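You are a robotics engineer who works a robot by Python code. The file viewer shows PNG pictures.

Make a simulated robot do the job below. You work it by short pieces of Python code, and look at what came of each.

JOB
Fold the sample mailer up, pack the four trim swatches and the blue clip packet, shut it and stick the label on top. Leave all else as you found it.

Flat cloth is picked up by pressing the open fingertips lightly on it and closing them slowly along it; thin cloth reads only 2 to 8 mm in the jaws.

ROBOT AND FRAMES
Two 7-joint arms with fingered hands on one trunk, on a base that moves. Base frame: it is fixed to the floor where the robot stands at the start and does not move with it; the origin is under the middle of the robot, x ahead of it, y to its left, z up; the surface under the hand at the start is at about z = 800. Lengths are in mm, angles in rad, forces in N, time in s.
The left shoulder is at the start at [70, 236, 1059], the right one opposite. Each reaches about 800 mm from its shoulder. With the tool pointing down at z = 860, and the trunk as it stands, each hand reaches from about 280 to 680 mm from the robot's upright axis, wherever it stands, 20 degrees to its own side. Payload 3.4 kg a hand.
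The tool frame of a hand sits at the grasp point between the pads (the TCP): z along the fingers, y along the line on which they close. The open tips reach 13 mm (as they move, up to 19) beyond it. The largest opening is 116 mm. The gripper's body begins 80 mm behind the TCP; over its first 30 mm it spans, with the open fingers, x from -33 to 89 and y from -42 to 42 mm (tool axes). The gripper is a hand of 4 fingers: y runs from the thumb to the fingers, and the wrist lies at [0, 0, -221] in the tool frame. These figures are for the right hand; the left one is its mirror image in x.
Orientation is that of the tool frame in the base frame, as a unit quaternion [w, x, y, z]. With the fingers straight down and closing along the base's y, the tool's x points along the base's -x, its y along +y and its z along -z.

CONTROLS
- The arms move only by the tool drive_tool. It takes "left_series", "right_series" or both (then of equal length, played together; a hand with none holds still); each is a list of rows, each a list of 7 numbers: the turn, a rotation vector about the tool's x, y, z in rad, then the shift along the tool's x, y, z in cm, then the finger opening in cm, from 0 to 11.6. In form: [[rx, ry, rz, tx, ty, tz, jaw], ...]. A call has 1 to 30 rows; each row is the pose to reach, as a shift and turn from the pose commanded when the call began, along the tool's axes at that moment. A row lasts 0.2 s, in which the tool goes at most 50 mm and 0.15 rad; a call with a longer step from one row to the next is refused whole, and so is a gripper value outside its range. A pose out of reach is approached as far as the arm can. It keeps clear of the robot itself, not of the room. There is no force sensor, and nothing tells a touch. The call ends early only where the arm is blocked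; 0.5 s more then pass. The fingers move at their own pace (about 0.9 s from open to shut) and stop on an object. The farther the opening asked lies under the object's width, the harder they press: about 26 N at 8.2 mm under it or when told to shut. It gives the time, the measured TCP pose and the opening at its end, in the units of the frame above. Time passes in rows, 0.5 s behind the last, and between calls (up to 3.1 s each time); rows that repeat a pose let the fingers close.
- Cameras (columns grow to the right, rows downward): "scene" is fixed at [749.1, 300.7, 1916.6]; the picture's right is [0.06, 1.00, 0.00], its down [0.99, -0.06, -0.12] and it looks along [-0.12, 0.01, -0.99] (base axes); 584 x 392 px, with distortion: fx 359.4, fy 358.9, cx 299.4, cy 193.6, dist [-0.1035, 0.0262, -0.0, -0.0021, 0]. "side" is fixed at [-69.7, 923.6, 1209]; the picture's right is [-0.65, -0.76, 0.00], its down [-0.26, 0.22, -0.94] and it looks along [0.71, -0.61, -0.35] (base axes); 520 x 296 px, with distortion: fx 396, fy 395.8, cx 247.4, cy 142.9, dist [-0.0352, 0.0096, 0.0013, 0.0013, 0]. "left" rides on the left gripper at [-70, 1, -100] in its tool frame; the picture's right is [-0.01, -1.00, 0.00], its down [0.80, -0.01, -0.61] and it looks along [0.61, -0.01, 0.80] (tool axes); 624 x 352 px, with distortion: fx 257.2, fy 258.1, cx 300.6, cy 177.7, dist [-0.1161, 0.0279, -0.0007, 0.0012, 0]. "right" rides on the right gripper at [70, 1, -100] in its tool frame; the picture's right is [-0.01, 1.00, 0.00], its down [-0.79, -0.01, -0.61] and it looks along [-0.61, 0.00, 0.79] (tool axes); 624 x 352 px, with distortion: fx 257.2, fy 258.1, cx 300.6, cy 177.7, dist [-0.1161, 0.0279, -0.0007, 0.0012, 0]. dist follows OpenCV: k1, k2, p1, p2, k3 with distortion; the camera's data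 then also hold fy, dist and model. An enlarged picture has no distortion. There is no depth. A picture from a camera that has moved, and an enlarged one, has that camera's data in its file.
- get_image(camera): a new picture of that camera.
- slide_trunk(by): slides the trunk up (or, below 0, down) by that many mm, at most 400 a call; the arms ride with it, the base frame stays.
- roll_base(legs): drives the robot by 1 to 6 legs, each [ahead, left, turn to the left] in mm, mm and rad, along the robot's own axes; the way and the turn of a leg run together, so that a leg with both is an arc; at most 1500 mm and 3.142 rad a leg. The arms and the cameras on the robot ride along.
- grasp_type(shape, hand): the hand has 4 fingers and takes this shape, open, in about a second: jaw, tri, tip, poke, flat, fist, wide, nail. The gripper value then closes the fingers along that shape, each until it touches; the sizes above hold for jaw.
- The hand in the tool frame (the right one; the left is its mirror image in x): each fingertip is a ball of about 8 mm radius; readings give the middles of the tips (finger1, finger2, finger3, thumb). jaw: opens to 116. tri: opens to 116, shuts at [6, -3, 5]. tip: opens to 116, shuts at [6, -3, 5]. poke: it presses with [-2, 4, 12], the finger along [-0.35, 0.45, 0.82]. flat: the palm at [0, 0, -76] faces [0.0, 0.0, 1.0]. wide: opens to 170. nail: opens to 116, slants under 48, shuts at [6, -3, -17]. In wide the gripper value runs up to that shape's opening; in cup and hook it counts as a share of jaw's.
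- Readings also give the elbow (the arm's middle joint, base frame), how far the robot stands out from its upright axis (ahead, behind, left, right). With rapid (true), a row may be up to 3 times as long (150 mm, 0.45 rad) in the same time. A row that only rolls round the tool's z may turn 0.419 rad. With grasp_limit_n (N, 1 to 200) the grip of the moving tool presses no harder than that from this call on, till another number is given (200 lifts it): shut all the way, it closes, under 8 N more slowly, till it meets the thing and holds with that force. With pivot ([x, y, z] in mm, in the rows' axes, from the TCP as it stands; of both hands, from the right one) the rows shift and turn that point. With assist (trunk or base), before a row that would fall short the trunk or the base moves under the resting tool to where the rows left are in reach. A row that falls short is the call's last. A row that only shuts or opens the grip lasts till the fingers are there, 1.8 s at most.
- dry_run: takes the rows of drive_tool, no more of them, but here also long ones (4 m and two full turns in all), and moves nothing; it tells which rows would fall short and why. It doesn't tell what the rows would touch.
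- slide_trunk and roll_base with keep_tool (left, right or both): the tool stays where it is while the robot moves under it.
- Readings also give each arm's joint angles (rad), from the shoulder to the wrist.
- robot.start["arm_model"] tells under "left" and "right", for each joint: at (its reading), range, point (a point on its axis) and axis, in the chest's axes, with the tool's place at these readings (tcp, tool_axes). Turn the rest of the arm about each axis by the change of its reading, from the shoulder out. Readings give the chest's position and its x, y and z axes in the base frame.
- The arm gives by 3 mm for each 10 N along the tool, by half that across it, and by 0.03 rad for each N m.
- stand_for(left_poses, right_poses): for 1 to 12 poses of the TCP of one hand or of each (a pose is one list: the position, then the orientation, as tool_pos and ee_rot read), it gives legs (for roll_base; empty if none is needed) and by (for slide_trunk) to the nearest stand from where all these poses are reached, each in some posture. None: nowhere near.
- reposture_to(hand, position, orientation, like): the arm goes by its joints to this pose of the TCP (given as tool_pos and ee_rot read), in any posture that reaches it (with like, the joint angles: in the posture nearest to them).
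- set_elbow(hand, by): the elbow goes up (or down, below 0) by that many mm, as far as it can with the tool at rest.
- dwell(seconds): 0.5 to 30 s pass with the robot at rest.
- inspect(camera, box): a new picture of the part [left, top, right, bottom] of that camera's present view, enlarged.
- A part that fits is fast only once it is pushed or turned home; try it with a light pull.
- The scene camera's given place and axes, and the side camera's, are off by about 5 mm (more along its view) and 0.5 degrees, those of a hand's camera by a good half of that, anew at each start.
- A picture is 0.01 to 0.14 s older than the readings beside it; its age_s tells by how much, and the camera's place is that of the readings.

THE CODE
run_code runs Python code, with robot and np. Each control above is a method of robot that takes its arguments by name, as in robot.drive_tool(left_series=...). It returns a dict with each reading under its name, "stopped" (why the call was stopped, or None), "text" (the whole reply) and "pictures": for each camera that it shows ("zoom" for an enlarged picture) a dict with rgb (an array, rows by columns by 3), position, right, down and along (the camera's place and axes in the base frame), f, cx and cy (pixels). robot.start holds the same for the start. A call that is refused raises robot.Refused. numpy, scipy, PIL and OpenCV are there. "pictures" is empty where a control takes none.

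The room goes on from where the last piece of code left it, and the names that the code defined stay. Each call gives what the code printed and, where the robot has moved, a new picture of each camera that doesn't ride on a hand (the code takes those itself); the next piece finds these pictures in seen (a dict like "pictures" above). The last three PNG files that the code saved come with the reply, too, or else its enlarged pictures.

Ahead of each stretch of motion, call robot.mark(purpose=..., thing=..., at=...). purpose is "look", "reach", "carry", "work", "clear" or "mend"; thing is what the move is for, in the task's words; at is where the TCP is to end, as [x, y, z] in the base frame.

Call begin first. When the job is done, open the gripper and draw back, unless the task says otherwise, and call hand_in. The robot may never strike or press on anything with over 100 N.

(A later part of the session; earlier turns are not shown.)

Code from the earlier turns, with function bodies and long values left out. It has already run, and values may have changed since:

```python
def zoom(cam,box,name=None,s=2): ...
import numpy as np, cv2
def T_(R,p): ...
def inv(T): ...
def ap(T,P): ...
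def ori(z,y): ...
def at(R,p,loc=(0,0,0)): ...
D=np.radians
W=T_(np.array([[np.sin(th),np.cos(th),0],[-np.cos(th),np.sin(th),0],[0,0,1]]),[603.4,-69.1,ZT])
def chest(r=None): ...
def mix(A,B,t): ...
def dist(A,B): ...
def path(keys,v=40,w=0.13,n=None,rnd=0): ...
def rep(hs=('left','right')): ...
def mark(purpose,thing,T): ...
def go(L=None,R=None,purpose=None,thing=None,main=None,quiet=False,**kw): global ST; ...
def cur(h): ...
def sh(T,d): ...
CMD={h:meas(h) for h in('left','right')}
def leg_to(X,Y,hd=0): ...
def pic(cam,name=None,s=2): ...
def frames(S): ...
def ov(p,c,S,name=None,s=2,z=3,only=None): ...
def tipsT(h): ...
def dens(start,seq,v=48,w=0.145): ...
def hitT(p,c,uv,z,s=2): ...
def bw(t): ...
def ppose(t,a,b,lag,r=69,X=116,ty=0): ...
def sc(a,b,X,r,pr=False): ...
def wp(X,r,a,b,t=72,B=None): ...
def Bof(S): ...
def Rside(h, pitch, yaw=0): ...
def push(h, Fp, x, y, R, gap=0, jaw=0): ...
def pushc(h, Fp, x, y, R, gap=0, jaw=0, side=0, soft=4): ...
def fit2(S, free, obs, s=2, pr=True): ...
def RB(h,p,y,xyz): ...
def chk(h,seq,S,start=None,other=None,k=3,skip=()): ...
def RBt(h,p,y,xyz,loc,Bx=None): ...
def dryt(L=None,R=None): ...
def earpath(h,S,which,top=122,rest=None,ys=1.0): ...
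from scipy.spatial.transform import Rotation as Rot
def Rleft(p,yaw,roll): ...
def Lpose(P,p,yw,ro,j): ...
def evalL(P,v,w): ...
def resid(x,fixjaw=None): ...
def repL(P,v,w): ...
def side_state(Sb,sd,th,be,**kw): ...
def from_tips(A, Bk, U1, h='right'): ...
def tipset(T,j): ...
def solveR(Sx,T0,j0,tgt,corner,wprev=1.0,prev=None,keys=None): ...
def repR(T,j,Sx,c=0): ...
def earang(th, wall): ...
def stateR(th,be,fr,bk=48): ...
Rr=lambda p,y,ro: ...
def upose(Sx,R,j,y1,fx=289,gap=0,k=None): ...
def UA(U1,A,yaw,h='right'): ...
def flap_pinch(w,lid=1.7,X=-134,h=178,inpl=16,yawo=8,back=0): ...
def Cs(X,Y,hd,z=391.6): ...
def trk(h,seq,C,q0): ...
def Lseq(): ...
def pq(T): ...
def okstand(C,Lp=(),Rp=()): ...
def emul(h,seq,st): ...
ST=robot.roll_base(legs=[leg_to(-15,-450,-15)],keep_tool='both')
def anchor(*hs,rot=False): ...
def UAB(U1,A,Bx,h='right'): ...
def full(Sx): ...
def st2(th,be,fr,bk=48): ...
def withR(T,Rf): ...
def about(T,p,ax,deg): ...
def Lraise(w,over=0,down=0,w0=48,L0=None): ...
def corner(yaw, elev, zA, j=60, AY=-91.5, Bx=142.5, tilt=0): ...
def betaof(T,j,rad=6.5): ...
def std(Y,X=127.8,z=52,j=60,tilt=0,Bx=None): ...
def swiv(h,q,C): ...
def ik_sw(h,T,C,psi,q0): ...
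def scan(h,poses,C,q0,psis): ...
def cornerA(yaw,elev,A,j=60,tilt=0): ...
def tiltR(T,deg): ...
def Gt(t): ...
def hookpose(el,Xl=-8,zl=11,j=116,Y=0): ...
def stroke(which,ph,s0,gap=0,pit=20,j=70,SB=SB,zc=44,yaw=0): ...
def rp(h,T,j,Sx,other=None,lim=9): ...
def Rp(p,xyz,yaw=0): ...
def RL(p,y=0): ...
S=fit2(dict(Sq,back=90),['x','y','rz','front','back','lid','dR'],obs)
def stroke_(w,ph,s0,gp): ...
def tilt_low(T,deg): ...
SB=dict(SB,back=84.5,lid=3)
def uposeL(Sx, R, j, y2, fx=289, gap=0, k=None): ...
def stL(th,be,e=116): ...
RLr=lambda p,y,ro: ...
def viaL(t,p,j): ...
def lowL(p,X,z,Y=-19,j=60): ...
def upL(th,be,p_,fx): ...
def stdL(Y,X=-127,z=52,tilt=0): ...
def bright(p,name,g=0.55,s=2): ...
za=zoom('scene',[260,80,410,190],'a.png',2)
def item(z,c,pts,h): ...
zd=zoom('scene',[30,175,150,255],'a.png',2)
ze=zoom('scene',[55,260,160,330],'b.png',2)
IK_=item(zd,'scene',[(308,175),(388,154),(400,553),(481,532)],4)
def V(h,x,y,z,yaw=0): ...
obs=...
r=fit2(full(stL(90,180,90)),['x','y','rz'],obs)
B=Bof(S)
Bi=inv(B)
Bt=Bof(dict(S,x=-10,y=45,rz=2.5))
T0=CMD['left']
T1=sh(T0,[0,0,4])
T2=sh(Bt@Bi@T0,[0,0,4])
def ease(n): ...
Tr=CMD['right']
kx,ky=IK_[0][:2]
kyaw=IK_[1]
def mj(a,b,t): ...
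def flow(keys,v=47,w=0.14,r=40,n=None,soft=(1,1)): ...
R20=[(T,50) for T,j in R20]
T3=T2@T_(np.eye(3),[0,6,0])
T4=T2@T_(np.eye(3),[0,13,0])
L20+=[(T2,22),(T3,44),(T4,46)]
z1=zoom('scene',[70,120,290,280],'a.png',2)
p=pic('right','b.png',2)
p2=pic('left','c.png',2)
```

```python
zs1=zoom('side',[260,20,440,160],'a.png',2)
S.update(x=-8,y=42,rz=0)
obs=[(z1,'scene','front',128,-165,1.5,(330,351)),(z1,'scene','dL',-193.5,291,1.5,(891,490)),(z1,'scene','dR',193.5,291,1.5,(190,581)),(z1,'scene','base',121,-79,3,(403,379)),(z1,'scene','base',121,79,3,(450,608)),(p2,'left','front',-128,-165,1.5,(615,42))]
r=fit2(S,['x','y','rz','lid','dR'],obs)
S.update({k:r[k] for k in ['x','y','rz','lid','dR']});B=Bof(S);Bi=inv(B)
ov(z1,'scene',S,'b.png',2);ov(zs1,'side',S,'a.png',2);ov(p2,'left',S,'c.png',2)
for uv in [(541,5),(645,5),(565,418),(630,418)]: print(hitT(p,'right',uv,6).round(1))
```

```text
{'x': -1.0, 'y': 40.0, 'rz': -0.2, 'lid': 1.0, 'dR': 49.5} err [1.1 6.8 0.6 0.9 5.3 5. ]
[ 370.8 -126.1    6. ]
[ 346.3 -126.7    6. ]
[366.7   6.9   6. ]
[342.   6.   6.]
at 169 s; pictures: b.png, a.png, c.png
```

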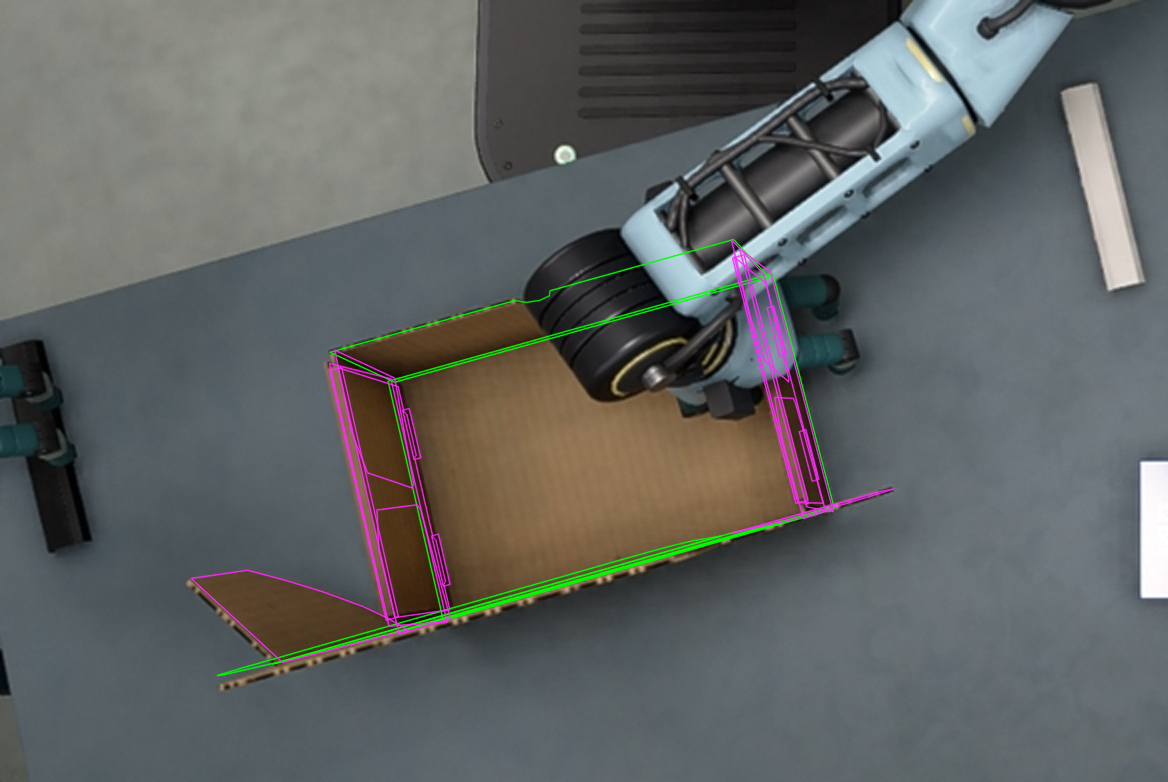

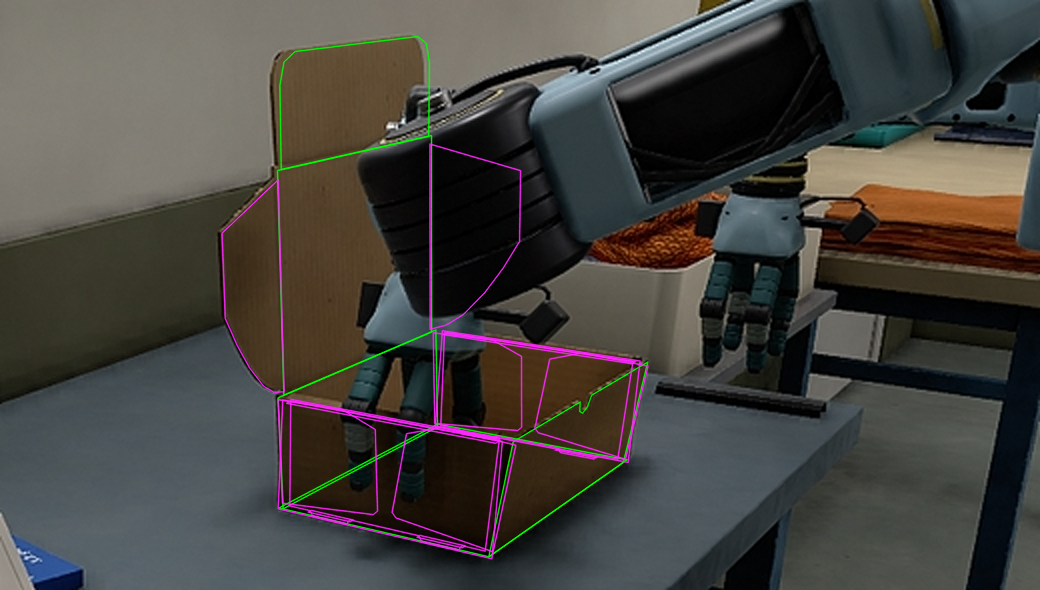

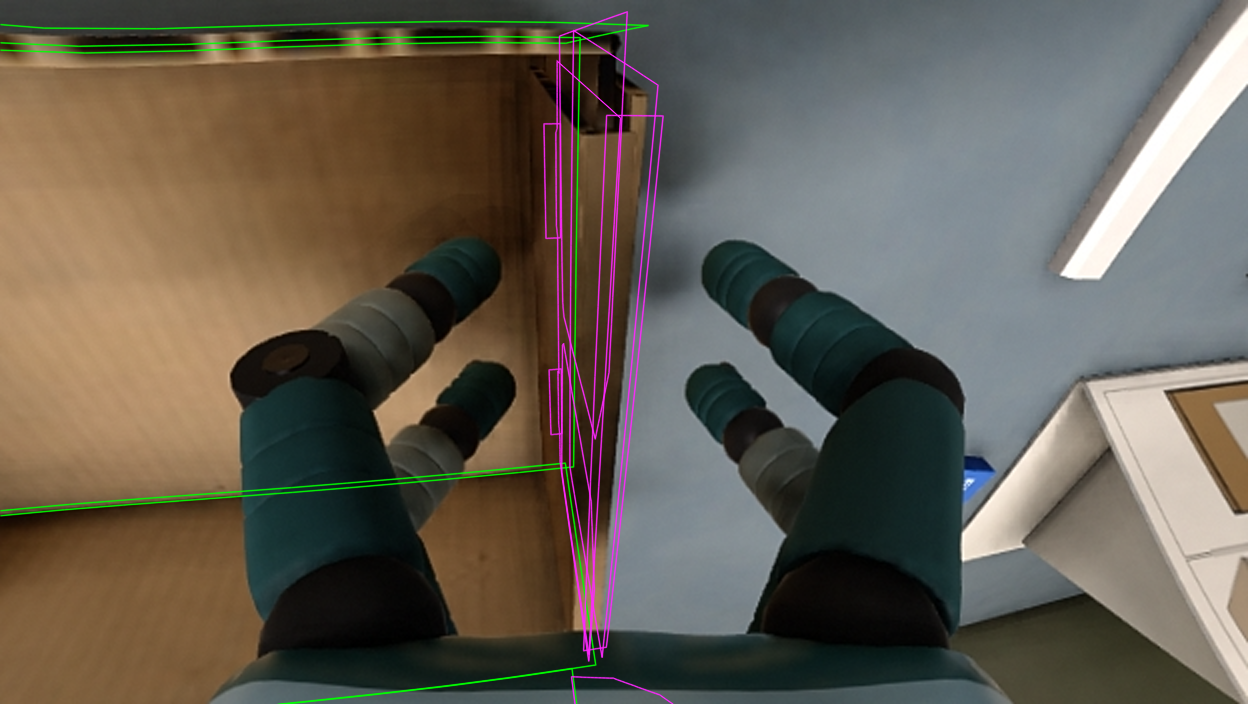

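```python
SB.update(lid=0.5,dR=49.5,tuck=-1);S.update(lid=0.5,tuck=-1)
for X in (62,65,68): rp('right',V('right',X,4,11),30,SB,lim=25)
def fpin(h,Sx,d=40,s=116,tau=12,n=0):
    m=1 if h=='right' else -1;F=frames(Sx)['dR' if m>0 else 'dL']
    z=np.array([-m*np.sin(D(tau)),-np.cos(D(tau)),0]);R=ori(z,np.array([0,0,1.]))
    return F@at(R,[m*(119.5+d),164.5+s,1.5+n],[0,0,5])
def Sl(a,dl,dr,tk=-1,base=None): return dict(S if base is None else base,lid=95.5-a,dL=dl,dR=dr,tuck=tk)
for h in('left','right'):
    for a,dl,dr in((95,0,49.5),(95,100,100),(60,98,98),(36,94,94)):
        Sx=Sl(a,dl,dr,base=SB);print(h,a,end=' ');rp(h,fpin(h,Sx),6,Sx,lim=20)
def dn(h,seq): return dens(cur(h),seq,v=400,w=0.5)
for st in[(-5,-375,0,390),(-5,-375,0,340),(-5,-390,0,430)]:
    print(st)
    print(' R pack',emul('right',dn('right',[(V('right',250,0,120),30),(V('right',65,44,11),30),(V('right',65,44,130),30),(V('right',250,30,130,30),30),(V('right',294,223,80,86),40),(V('right',294,223,8,86),40)]),st))
    print(' L pack',emul('left',dn('left',[(V('left',-361,-35,8,-3),30),(V('left',-506,-24,8,-5),30),(V('left',-22,44,11),30),(V('left',-348,200,8,-16),70)]),st))
    for h in('left','right'):
        print(' ',h,'flap',emul(h,dn(h,[(sh(fpin(h,Sl(95,0,49.5)),[0,0,50]),30)]+[(fpin(h,Sl(a,dl,dr)),6) for a,dl,dr in((95,0,49.5),(95,50,75),(95,100,100),(60,98,98),(36,94,94))]),st))
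```

```text
[62.  4. 16.] {'base': (0, 'c-0'), 'front': (19, 'cam'), 'efR': (8, 'c-5'), 'ebR': (8, 'b-5'), 'oR': (12, 'c-5'), 'sR': (16, 'c-p'), 'iR': (4, 'c-5'), 'table': (3, 'c-0')}
[65.  4. 16.] {'base': (0, 'c-0'), 'front': (19, 'cam'), 'efR': (5, 'c-5'), 'ebR': (5, 'b-5'), 'oR': (9, 'c-5'), 'sR': (13, 'c-p'), 'iR': (1, 'c-5'), 'table': (3, 'c-0')}
[68.  4. 16.] {'base': (0, 'c-0'), 'front': (19, 'cam'), 'efR': (2, 'c-5'), 'ebR': (2, 'b-5'), 'oR': (6, 'c-5'), 'sR': (11, 'c-p'), 'iR': (-2, 'c-5'), 'table': (3, 'c-0')}
left 95 [-161.  100.  205.] {'lid': (14, 'b-0'), 'tuck': (12, 'block'), 'dL': (1, 'c-0')}
left 95 [-112.   60.  208.] {'lid': (10, 'b+0'), 'tuck': (7, 'block'), 'dL': (1, 'b-0')}
left 60 [-114.   -6.  168.] {'lid': (10, 'b+0'), 'tuck': (7, 'block'), 'dL': (1, 'b-0')}
left 36 [-117.  -32.  122.] {'lid': (11, 'b+0'), 'tuck': (8, 'block'), 'efL': (8, 'c-0'), 'oL': (9, 'c-0'), 'sL': (9, 'c-0'), 'iL': (9, 'c-0'), 'dL': (1, 'c-0')}
right 95 [146.  69. 207.] {'lid': (14, 'b-0'), 'tuck': (12, 'block'), 'dR': (2, 'c+0')}
right 95 [112.  60. 208.] {'lid': (10, 'b+0'), 'tuck': (7, 'block'), 'dR': (1, 'b-0')}
right 60 [114.  -6. 168.] {'lid': (10, 'b+0'), 'tuck': (7, 'block'), 'dR': (1, 'b-0')}
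right 36 [117. -32. 122.] {'lid': (11, 'b+0'), 'tuck': (8, 'block'), 'efR': (8, 'c-0'), 'oR': (9, 'c-0'), 'sR': (9, 'c-0'), 'iR': (9, 'c-0'), 'dR': (1, 'c-0')}
(-5, -375, 0, 390)
 R pack every row is in reach
 L pack every row is in reach
  left flap left hand would fall short: row 14 (row 14: joint 4 at its end (1 is at the shoulder); short by 47.0 mm and 0.367 rad; another posture of the arm reaches the last pose; with assist the robot looks for a place from which the rows are in reach)
  right flap right hand would fall short: row 10 (row 10: joint 4, 5, 7 at its end (1 is at the shoulder); short by 51.0 mm and 0.401 rad; another posture of the arm reaches the last pose; with assist the robot looks for a place from which the rows are in reach)
(-5, -375, 0, 340)
 R pack every row is in reach
 L pack every row is in reach
  left flap left hand would fall short: row 14 (row 14: joint 4 at its end (1 is at the shoulder); short by 55.0 mm and 0.436 rad; the last pose is in reach with the trunk moved by 50.0 mm; with assist the robot looks for a place from which the rows are in reach)
  right flap right hand would fall short: row 9, 10 (row 9: joint 4, 6, 7 at its end (1 is at the shoulder); short by 3.0 mm and 0.017 rad; the last pose is in reach with the trunk moved by 50.0 mm; with assist the robot looks for a place from which the rows are in reach)
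(-5, -390, 0, 430)
 R pack right hand would fall short: row 10 (row 10: the arm is stretched; short by 11.0 mm and 0.0 rad; the last pose is in reach with the trunk moved by -50.0 mm; with assist the robot looks for a place from which the rows are in reach)
 L pack every row is in reach
  left flap every row is in reach
  right flap right hand would fall short: row 9, 10 (row 9: joint 5, 7 at its end (1 is at the shoulder); short by 3.0 mm and 0.017 rad; another posture of the arm reaches the last pose; with assist the robot looks for a place from which the rows are in reach)
at 169 s; pictures: scene, side
```

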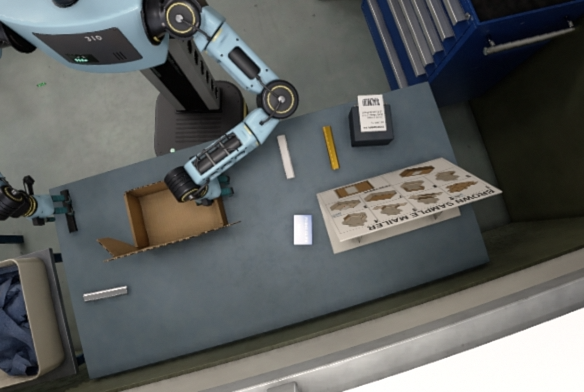

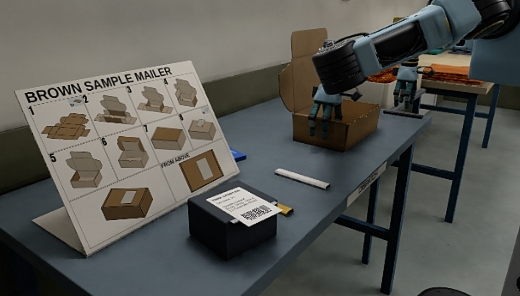

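```python
def short(t): return 'ok' if t.startswith('every') else t[t.index('row'):][:85]
def fseq(h,tau,aend=34): return [(sh(fpin(h,Sl(95,0,49.5),tau=tau),[0,0,50]),30)]+[(fpin(h,Sl(a,dl,dr),tau=tau),6) for a,dl,dr in((95,0,49.5),(95,50,75),(95,100,100),(80,100,100),(65,98,98),(50,96,96),(aend,94,94))]
for st in[(-5,-375,0,470),(-5,-375,0,540),(-5,-375,0,600),(-5,-440,0,480)]:
  for tau in(3,12):
    print(st,tau,[ (h,len(dn(h,fseq(h,tau)))+2,short(emul(h,dn(h,fseq(h,tau)),st))) for h in('left','right')])
```

```text
(-5, -375, 0, 470) 3 [('left', 15, 'ok'), ('right', 11, 'row 10, 11 (row 10: joint 5, 7 at its end (1 is at the shoulder); short by 17.0 mm an')]
(-5, -375, 0, 470) 12 [('left', 15, 'ok'), ('right', 11, 'row 10, 11 (row 10: joint 5, 7 at its end (1 is at the shoulder); short by 34.0 mm an')]
(-5, -375, 0, 540) 3 [('left', 15, 'ok'), ('right', 11, 'row 10, 11 (row 10: joint 5, 7 at its end (1 is at the shoulder); short by 28.0 mm an')]
(-5, -375, 0, 540) 12 [('left', 15, 'ok'), ('right', 11, 'row 9, 10, 11 (row 9: joint 5, 7 at its end (1 is at the shoulder); short by 11.0 mm ')]
(-5, -375, 0, 600) 3 [('left', 15, 'ok'), ('right', 11, 'row 10, 11 (row 10: joint 5, 7 at its end (1 is at the shoulder); short by 35.0 mm an')]
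(-5, -375, 0, 600) 12 [('left', 15, 'ok'), ('right', 11, 'row 9, 10, 11 (row 9: joint 5, 7 at its end (1 is at the shoulder); short by 19.0 mm ')]
(-5, -440, 0, 480) 3 [('left', 15, 'ok'), ('right', 11, 'row 10, 11 (row 10: joint 5, 7 at its end (1 is at the shoulder); short by 9.0 mm and')]
(-5, -440, 0, 480) 12 [('left', 15, 'ok'), ('right', 11, 'row 10, 11 (row 10: joint 5, 7 at its end (1 is at the shoulder); short by 26.0 mm an')]
at 169 s; pictures: scene, side
```

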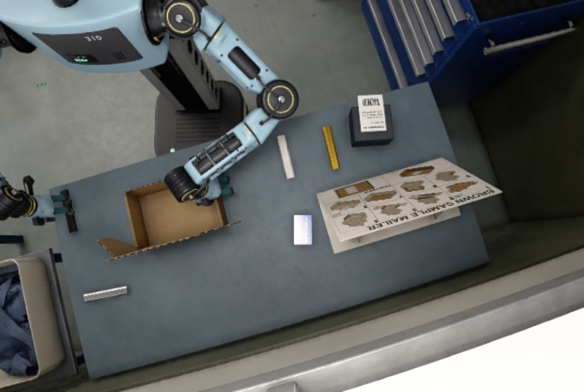

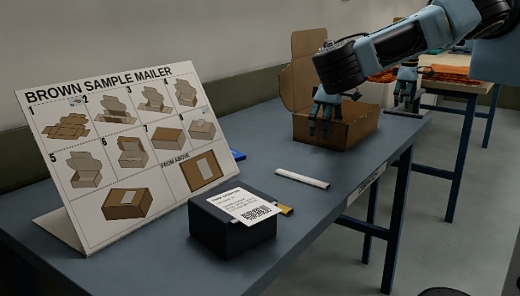

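```python
for st in[(-120,-375,0,470),(-120,-440,0,440),(-160,-430,0,460),(-200,-420,0,470),(-100,-400,8,460),(-60,-380,10,460)]:
  for tau in(4,):
    print(st,tau,[ (h,short(emul(h,dn(h,fseq(h,tau)),st))) for h in('left','right')])
def Lab(pitch,yaw,cam_right=True):
    # left hand pointing back, fingers closing vertically
    z=np.array([-np.sin(D(yaw))*np.cos(D(pitch)),np.cos(D(yaw))*np.cos(D(pitch)),-np.sin(D(pitch))]);y=np.cross(np.cross(z,[0,0,1.]),z);y/=np.linalg.norm(y)
    return ori(z,y if cam_right else -y)
for cr in (True,False):
  print(cr,Lab(0,0,cr).round(1).tolist())
  for st in[(-5,-375,0,390),(-160,-430,0,460),(-160,-430,0,390)]:
    sq=[(V('left',-400,-100,150),30),(at(Lab(0,-12,cr),[-655,-124,76],[0,0,5]),20),(at(Lab(10,-6,cr),[-300,-100,150],[0,0,5]),0),(at(Lab(10,0,cr),[20,-10,105],[0,0,5]),0)]
    print(st,short(emul('left',dn('left',sq),st)))
```

```text
(-120, -375, 0, 470) 4 [('left', 'ok'), ('right', 'row 10, 11 (row 10: joint 4, 5, 7 at its end (1 is at the shoulder); short by 11.0 mm')]
(-120, -440, 0, 440) 4 [('left', 'ok'), ('right', 'row 11 (row 11: joint 5, 7 at its end (1 is at the shoulder); short by 33.0 mm and 0.')]
(-160, -430, 0, 460) 4 [('left', 'ok'), ('right', 'row 11 (row 11: joint 5, 7 at its end (1 is at the shoulder); short by 35.0 mm and 0.')]
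(-200, -420, 0, 470) 4 [('left', 'ok'), ('right', 'ok')]
(-100, -400, 8, 460) 4 [('left', 'ok'), ('right', 'row 10, 11 (row 10: joint 4, 7 at its end (1 is at the shoulder); short by 17.0 mm an')]
(-60, -380, 10, 460) 4 [('left', 'ok'), ('right', 'row 10, 11 (row 10: joint 4, 7 at its end (1 is at the shoulder); short by 35.0 mm an')]
True [[-1.0, 0.0, -0.0], [0.0, 0.0, 1.0], [0.0, 1.0, -0.0]]
(-5, -375, 0, 390) row 8, 9 (row 8: joint 2, 5 at its end (1 is at the shoulder); short by 303.0 mm and 
(-160, -430, 0, 460) row 7, 8, 9 (row 7: joint 2, 3 at its end (1 is at the shoulder); short by 65.0 mm an
(-160, -430, 0, 390) row 7, 8, 9 (row 7: joint 2, 5 at its end (1 is at the shoulder); short by 32.0 mm an
False [[1.0, 0.0, -0.0], [0.0, -0.0, 1.0], [0.0, -1.0, -0.0]]
(-5, -375, 0, 390) row 4, 5, 6, 7, 9, 10 (row 4: joint 4 at its end (1 is at the shoulder); short by 18.
(-160, -430, 0, 460) row 4, 5, 6, 7, 8, 9, 10 (row 4: joint 4 at its end (1 is at the shoulder); short by 
(-160, -430, 0, 390) row 4, 5, 6, 7, 8, 9, 10 (row 4: joint 4 at its end (1 is at the shoulder); short by
at 169 s; pictures: scene, side
```

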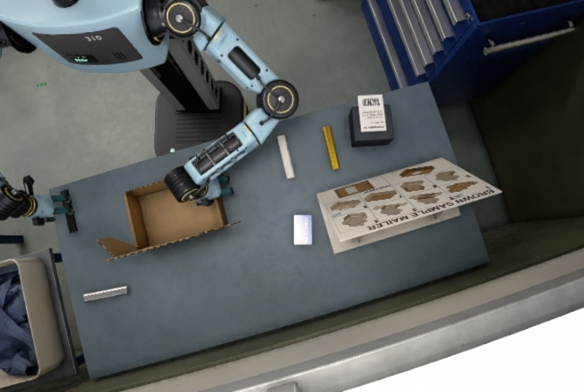

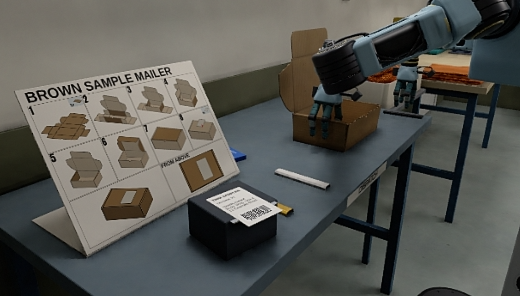

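```python
print('dispenser',[hitT(za,'scene',u,74).round(0) for u in[(695,199),(716,440),(968,180),(992,418),(716,175),(945,162)]])
st2=(-5,-375,0,390.9);M=Cs(*st2)@inv(chest());Mi=inv(M)
Tg=V('right',357.5,-65,8,1.9)
RA=flow([cur('right'),(Tg,50)],v=25)+[(Tg,0)]*4+flow([(Tg,0),(sh(Tg,[0,0,70]),0),(Mi@V('right',262,-10,122),0)],r=[0,40,0])
Tl=CMD['left']
LA=flow([cur('left'),(sh(Tl,[0,0,70]),46),(Mi@V('left',-361,-35,112,-3),46)],r=[0,20,0],v=35)
chk('left',LA,S);chk('right',RA,S)
t=dryt(L=LA,R=RA);print(t,len(LA),len(RA))
if t.startswith('every'):
    go(L=LA,R=RA,purpose='reach',thing='black trim swatch',main='right',grasp_limit_n=10)
    p=pic('right','b.png',2)
```

```text
dispenser [array([-592., -113.,   74.]), array([-569.,   -9.,   74.]), array([-708.,  -88.,   74.]), array([-685.,   15.,   74.]), array([-604., -121.,   74.]), array([-701.,  -99.,   74.])]
left {'sL': (9.2, 'b+0', 2), 'iL': (9.2, 'b+0', 2), 'efL': (11.8, 'c+0', 2), 'ebL': (13.9, 'b+0', 0), 'oL': (13.9, 'b+0', 2)}
right {'table': (-0.0, 'c-0', 6)}
every row is in reach 7 12
t 171.9 rows 12
left at [-270.9  -25.8  115.1] off [-0.4  1.9 -1. ] 0.007 gap 46.1 q [ 0.76  1.64 -0.97  2.26  1.48 -1.38 -0.98] tips [[-19, 32, 5], [19, 31, 6], [18, -31, 4], [-18, -32, 5]]
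right at [ 341.7 -162.6  126.4] off [3.7 0.8 0.5] 0.007 gap 0.0 q [ 0.83  1.28 -0.93  2.25 -1.78  1.63  2.47] tips [[19, 4, 5], [-18, 7, 4], [-18, -4, 4], [18, -7, 4]]
at 172 s; pictures: scene, side, b.png
```

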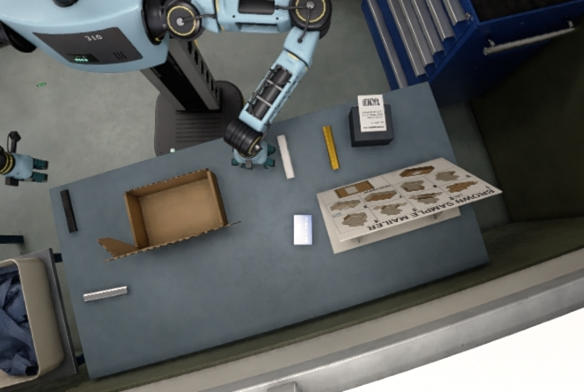

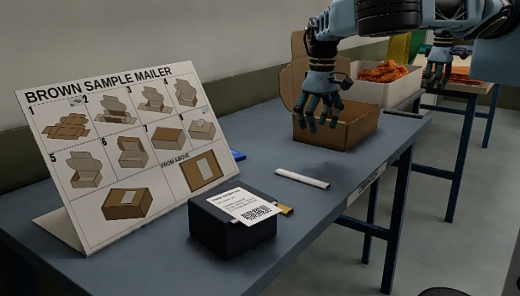

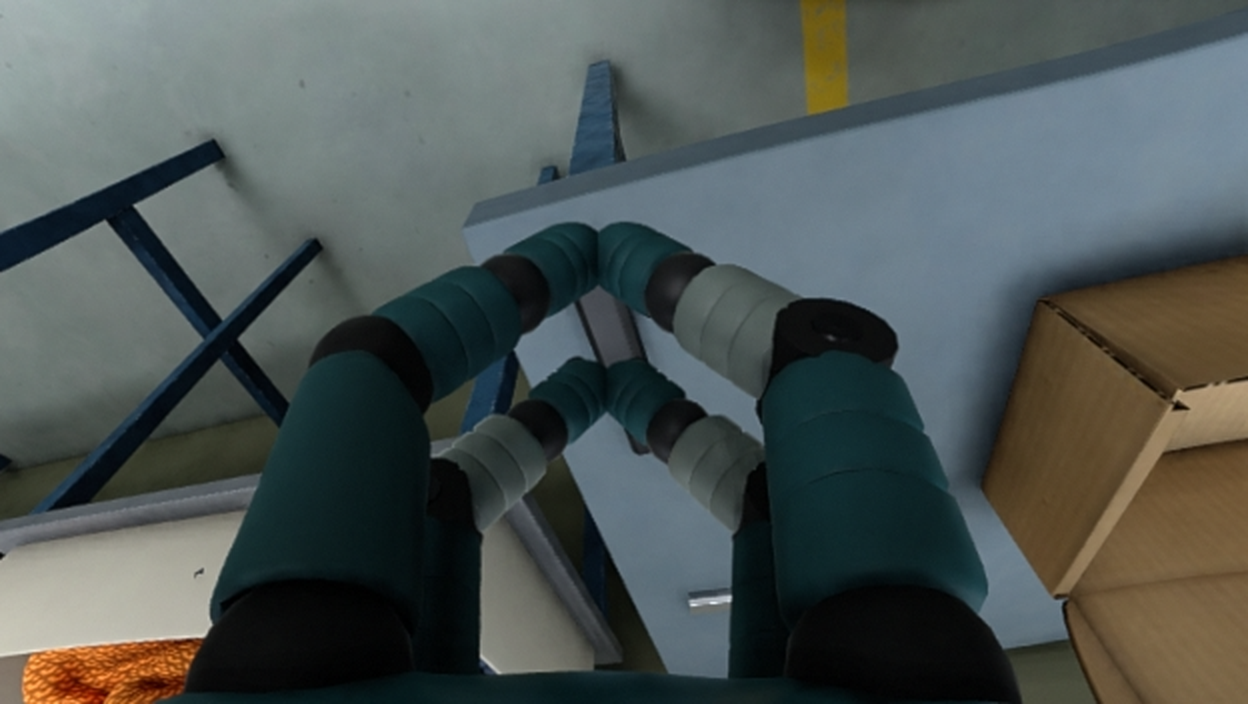

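```python
zd2=zoom('scene',[30,175,150,255],'a.png',2)
zs1=zoom('side',[375,95,435,135],'b.png',2)
print(ST['text'][:420])
```

```text
time_s: 171.9
left_tool_pos: [518.4, 189.4, 916.6]
left_ee_rot: [-0.001, 0.999, -0.045, 0.002]
left_finger_gap: 46.1
left_shape: jaw
left_fingertips: [[-18.8, 31.9, 5.4], [18.9, 30.7, 5.6], [18.4, -30.9, 4.1], [-17.7, -31.8, 5.3]]
left_joint angles: [0.763, 1.642, -0.972, 2.257, 1.475, -1.375, -0.984]
left_elbow: [266.7, 354.3, 1200.1]
right_tool_pos: [520.4, -438.3, 927.9]
right_ee_rot: [0.001, 0.016, 1.0, -0.001]
r
at 172 s; pictures: a.png, b.png
```

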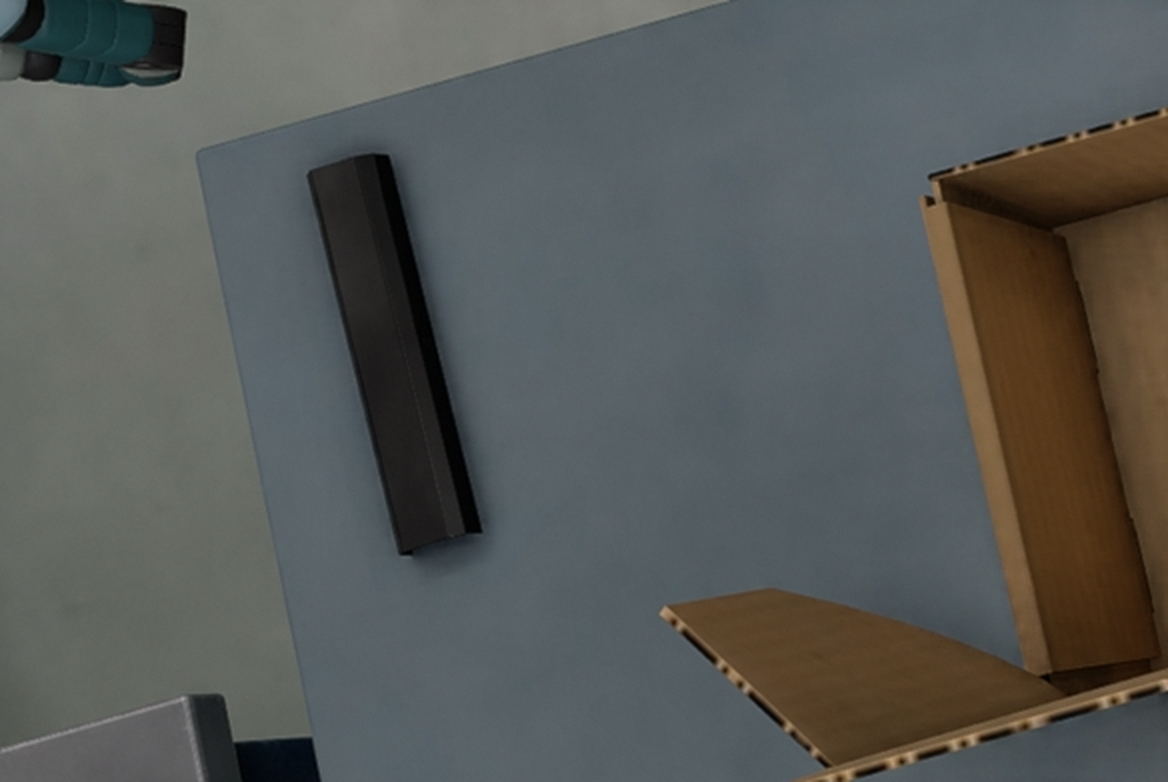

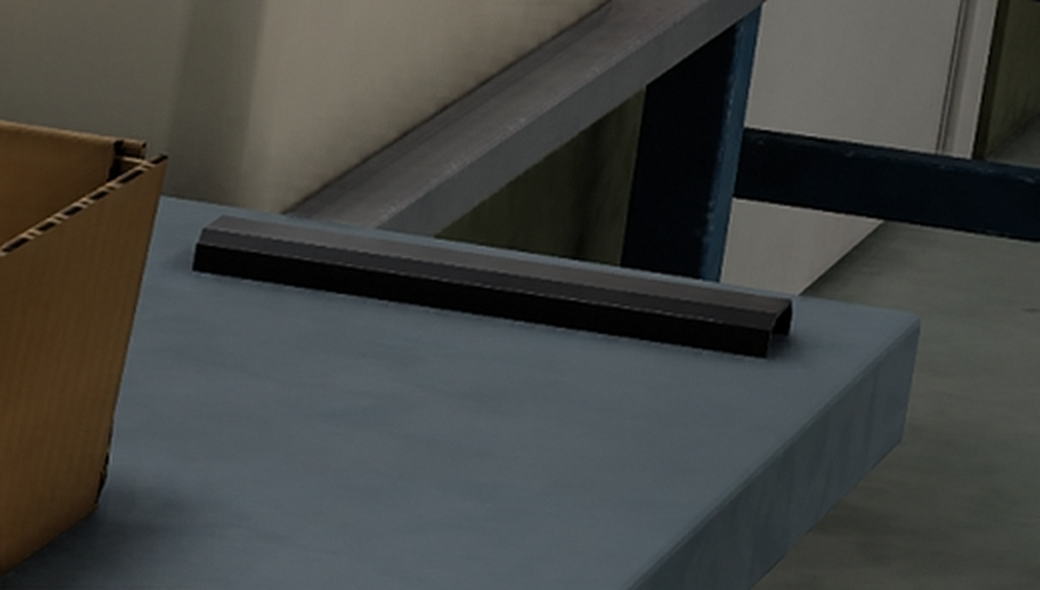

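```python
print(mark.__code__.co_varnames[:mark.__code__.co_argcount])
leg=leg_to(-5,-375,0);print(leg)
robot.mark(purpose='reach',thing='trim swatches',at=[float(x) for x in ap(W,(M@CMD['left'])[:3,3])])
C0=chest()
ST=robot.roll_base(legs=[leg]);print(ST['stopped'],ST['time_s'])
C1=chest();print(C1.round(3))
for h in CMD: CMD[h]=C1@inv(C0)@CMD[h]
anchor('left','right');rep()
p=pic('right','b.png',2);p2=pic('left','c.png',2)
```

```text
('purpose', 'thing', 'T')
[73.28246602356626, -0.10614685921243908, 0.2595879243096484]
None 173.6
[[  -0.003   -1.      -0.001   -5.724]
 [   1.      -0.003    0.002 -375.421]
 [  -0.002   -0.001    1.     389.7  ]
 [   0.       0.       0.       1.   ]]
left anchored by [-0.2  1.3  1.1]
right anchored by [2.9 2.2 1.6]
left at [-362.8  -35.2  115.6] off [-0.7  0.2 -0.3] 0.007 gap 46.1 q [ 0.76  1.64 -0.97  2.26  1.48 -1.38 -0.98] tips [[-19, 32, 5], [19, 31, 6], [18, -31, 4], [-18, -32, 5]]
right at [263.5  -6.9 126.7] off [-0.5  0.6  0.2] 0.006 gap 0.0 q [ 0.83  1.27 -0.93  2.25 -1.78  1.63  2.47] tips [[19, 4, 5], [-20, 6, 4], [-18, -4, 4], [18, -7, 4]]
at 174 s; pictures: scene, side, b.png, c.png
```

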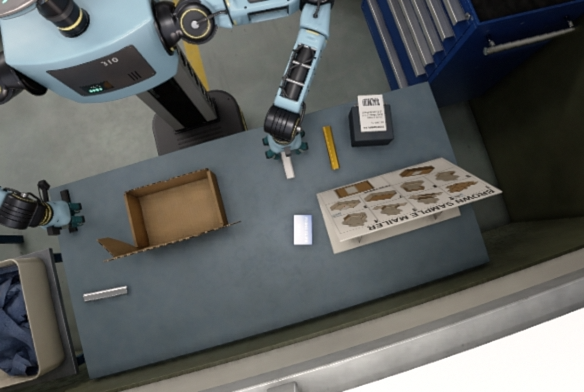

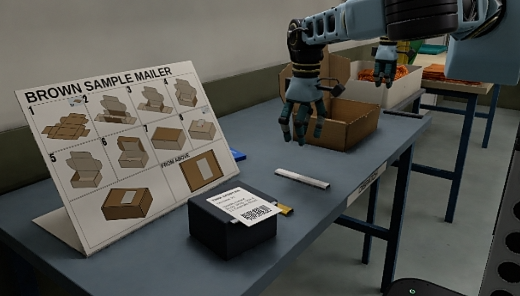

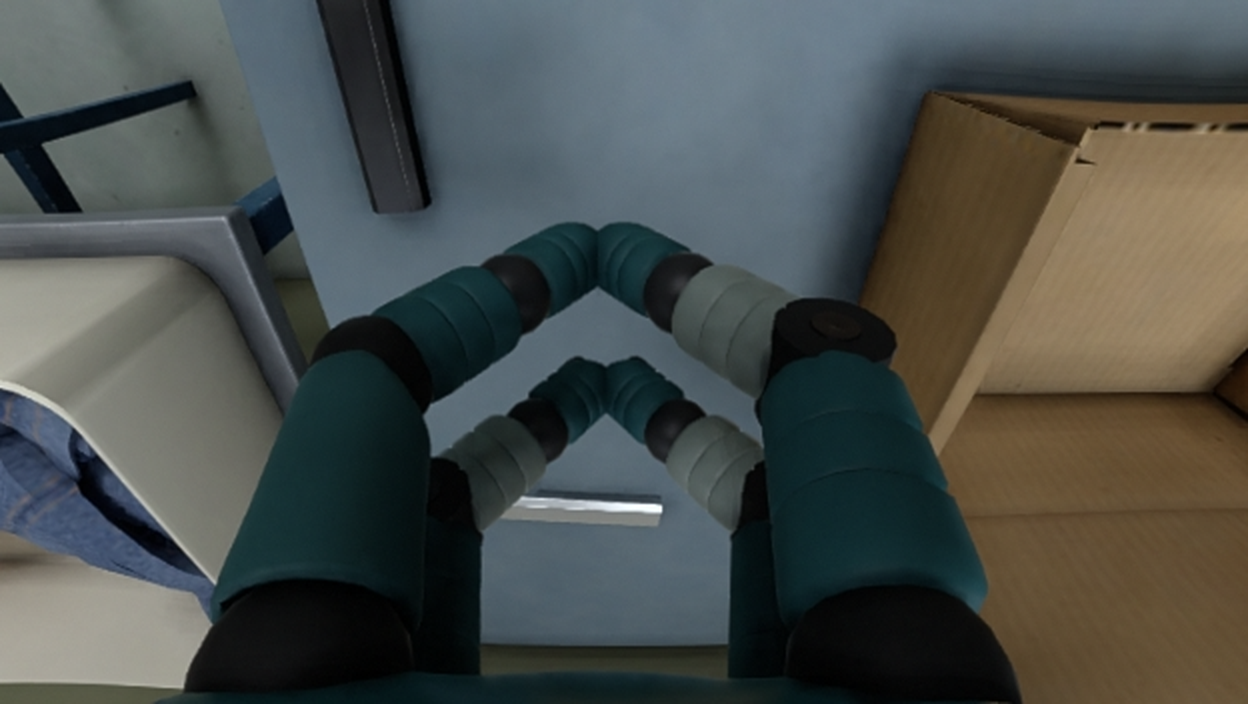

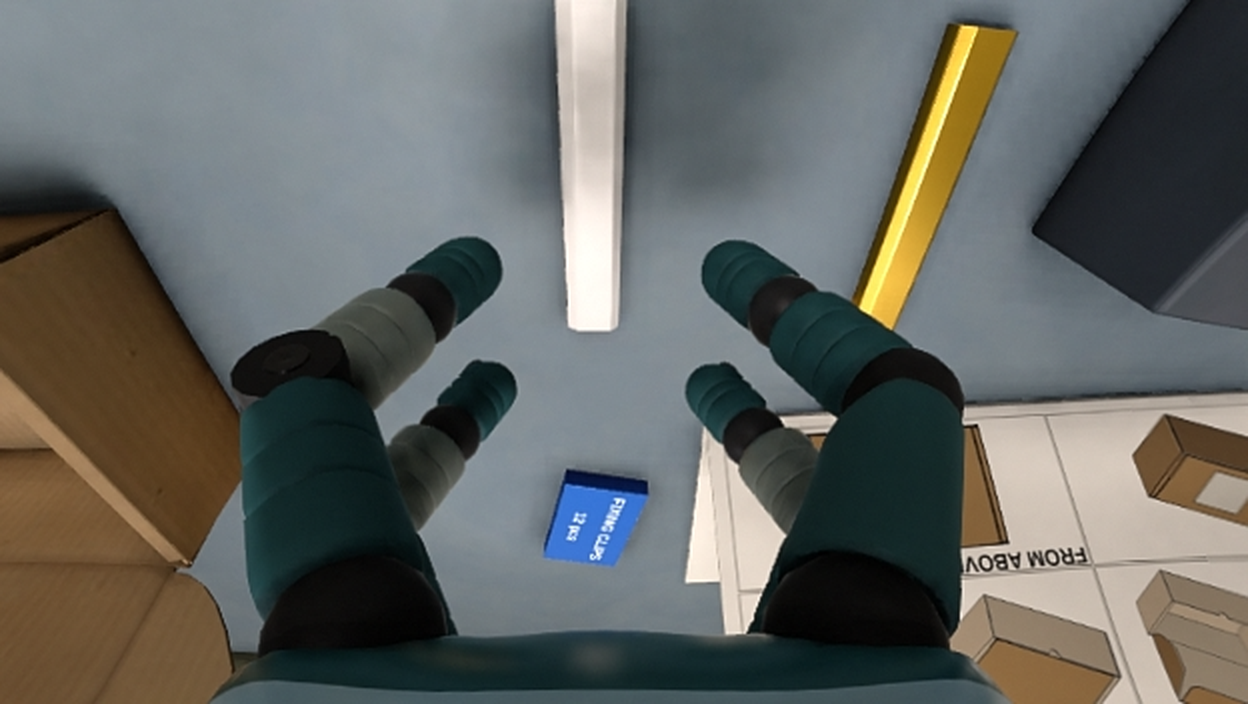

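```python
for uv in [(556,5),(626,5),(568,325),(619,325)]: print(hitT(p2,'left',uv,6).round(1))
for uv in [(946,24),(1019,31)]: print('gold',hitT(p2,'left',uv,6).round(1))
for uv in [(565,483),(648,494),(543,558),(614,566)]: print('packet',hitT(p2,'left',uv,13).round(1))
for uv in [(373,210),(430,203)]: print('black',hitT(p,'right',uv,5).round(1))
for uv in [(661,497),(659,526)]: print('chrome',hitT(p,'right',uv,8).round(1))
Tg=V('right',356.5,-63,8,1.9);Tw=V('left',-360,-35.5,8,-2.8)
RB=flow([cur('right'),(V('right',356.5,-63,60,1.9),42),(Tg,42)],r=[0,35,0],v=42)
LB_=flow([cur('left'),(Tw,46)],v=30,n=len(RB))
t=dryt(L=LB_,R=RB);print(t,len(RB))
if t.startswith('every'):
    go(L=LB_,R=RB,purpose='reach',thing='white and black trim swatches',main='right')
    p=pic('right','b.png',2);p2=pic('left','c.png',2)
    print(tipsT('left').round(1),tipsT('right').round(1))
    zs1=zoom('side',[260,140,350,200],'a.png',2)
```

```text
[-348.8 -102.2    6. ]
[-373.6 -101.     6. ]
[-342.3   34.6    6. ]
[-367.7   35.7    6. ]
gold [-492.3  -93.9    6. ]
gold [-521.9  -91.9    6. ]
packet [-330.9  148.6   13. ]
packet [-383.1  162.2   13. ]
packet [-306.4  236.1   13. ]
packet [-358.7  249.5   13. ]
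black [367.3   8.    5. ]
black [340.1   5.5   5. ]
chrome [224.  207.1   8. ]
chrome [223.  240.5   8. ]
every row is in reach 6
t 175.4 rows 6
left at [-362.4  -35.2   13.3] off [-2.4  0.3  0.3] 0.005 gap 46.1 q [ 0.6   1.49 -1.1   2.12  1.23 -1.18 -0.95] tips [[-19, 31, 4], [19, 31, 6], [18, -31, 4], [-18, -32, 5]]
right at [356.7 -63.   12.7] off [ 0.2 -0.  -0.3] 0.007 gap 42.2 q [ 0.54  1.61 -1.12  2.2  -1.92  1.09  2.23] tips [[19, 29, 5], [-19, 29, 4], [-19, -29, 5], [19, -28, 4]]
[[-332.4  -56.     8.9]
 [-330.8  -17.9    7.7]
 [-392.3  -15.1    9.3]
 [-395.1  -51.1    8. ]] [[328.7 -83.    7.6]
 [327.4 -44.6   8.8]
 [384.7 -43.4   7.5]
 [385.8 -81.5   8.2]]
at 175 s; pictures: scene, side, b.png, c.png, a.png
```

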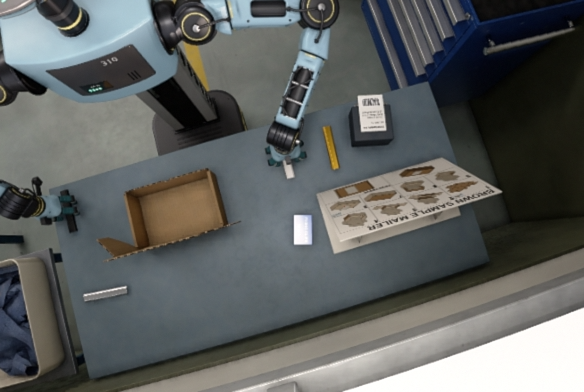

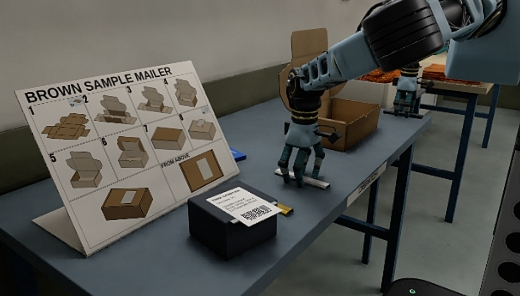

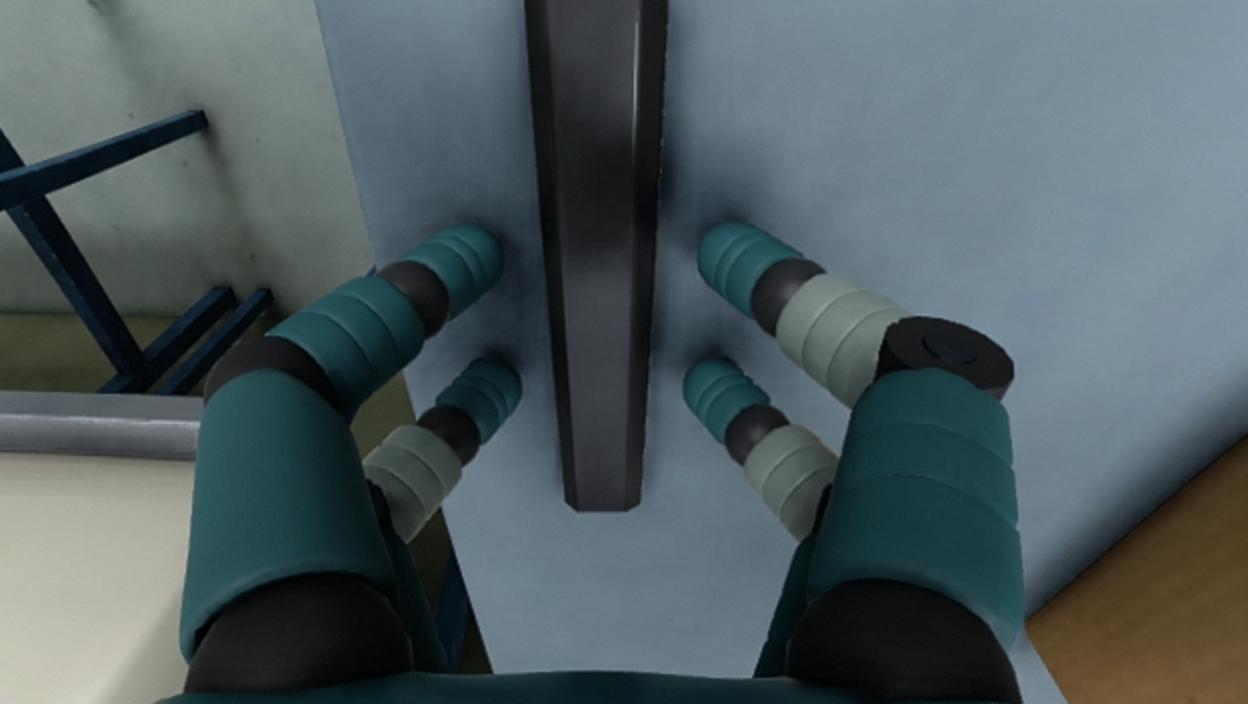

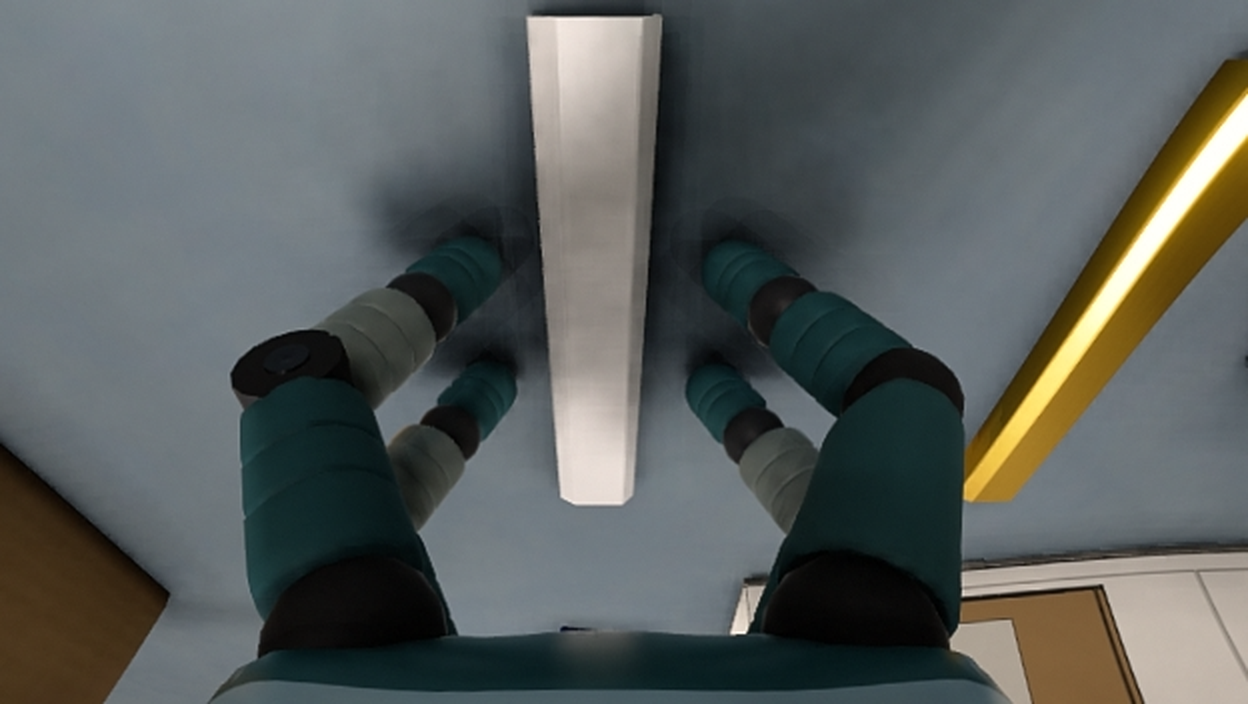

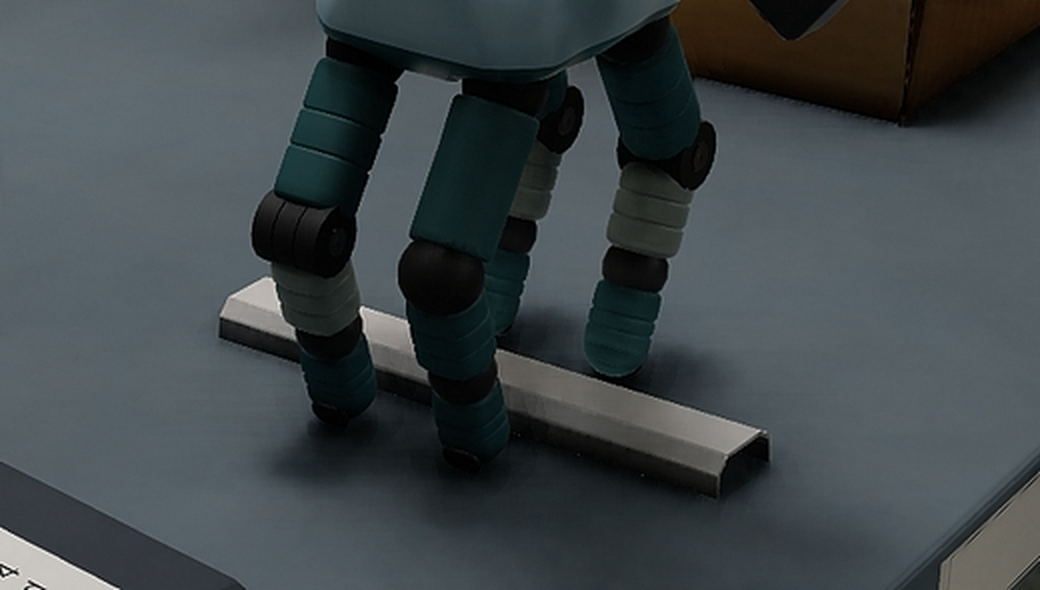

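```python
go(L=[(CMD['left'],0)],R=[(CMD['right'],0)],purpose='reach',thing='white and black trim swatches',main='right',grasp_limit_n=10)
p=pic('right','b.png',2);p2=pic('left','c.png',2)
print(tipsT('left').round(1),tipsT('right').round(1))
zs1=zoom('side',[260,140,350,200],'a.png',2)
```

```text
t 177.4 rows 1
left at [-360.9  -35.    15.6] off [-0.9  0.5  2.6] 0.007 gap 18.2 q [ 0.6   1.49 -1.1   2.12  1.23 -1.18 -0.95] tips [[-19, 13, 3], [18, 13, 3], [19, -14, 3], [-18, -15, 4]]
right at [357.3 -62.9  15. ] off [0.8 0.1 2. ] 0.007 gap 18.1 q [ 0.54  1.61 -1.11  2.2  -1.91  1.09  2.23] tips [[19, 13, 4], [-19, 13, 2], [-19, -14, 4], [19, -15, 4]]
[[-349.2  -54.7   12.3]
 [-346.9  -17.4   13.1]
 [-374.3  -15.4   12.5]
 [-377.2  -52.3   11.6]] [[344.9 -82.2  11.3]
 [343.5 -44.8  13.1]
 [370.5 -43.5  11.1]
 [373.2 -81.4  10.8]]
at 177 s; pictures: scene, side, b.png, c.png, a.png
```

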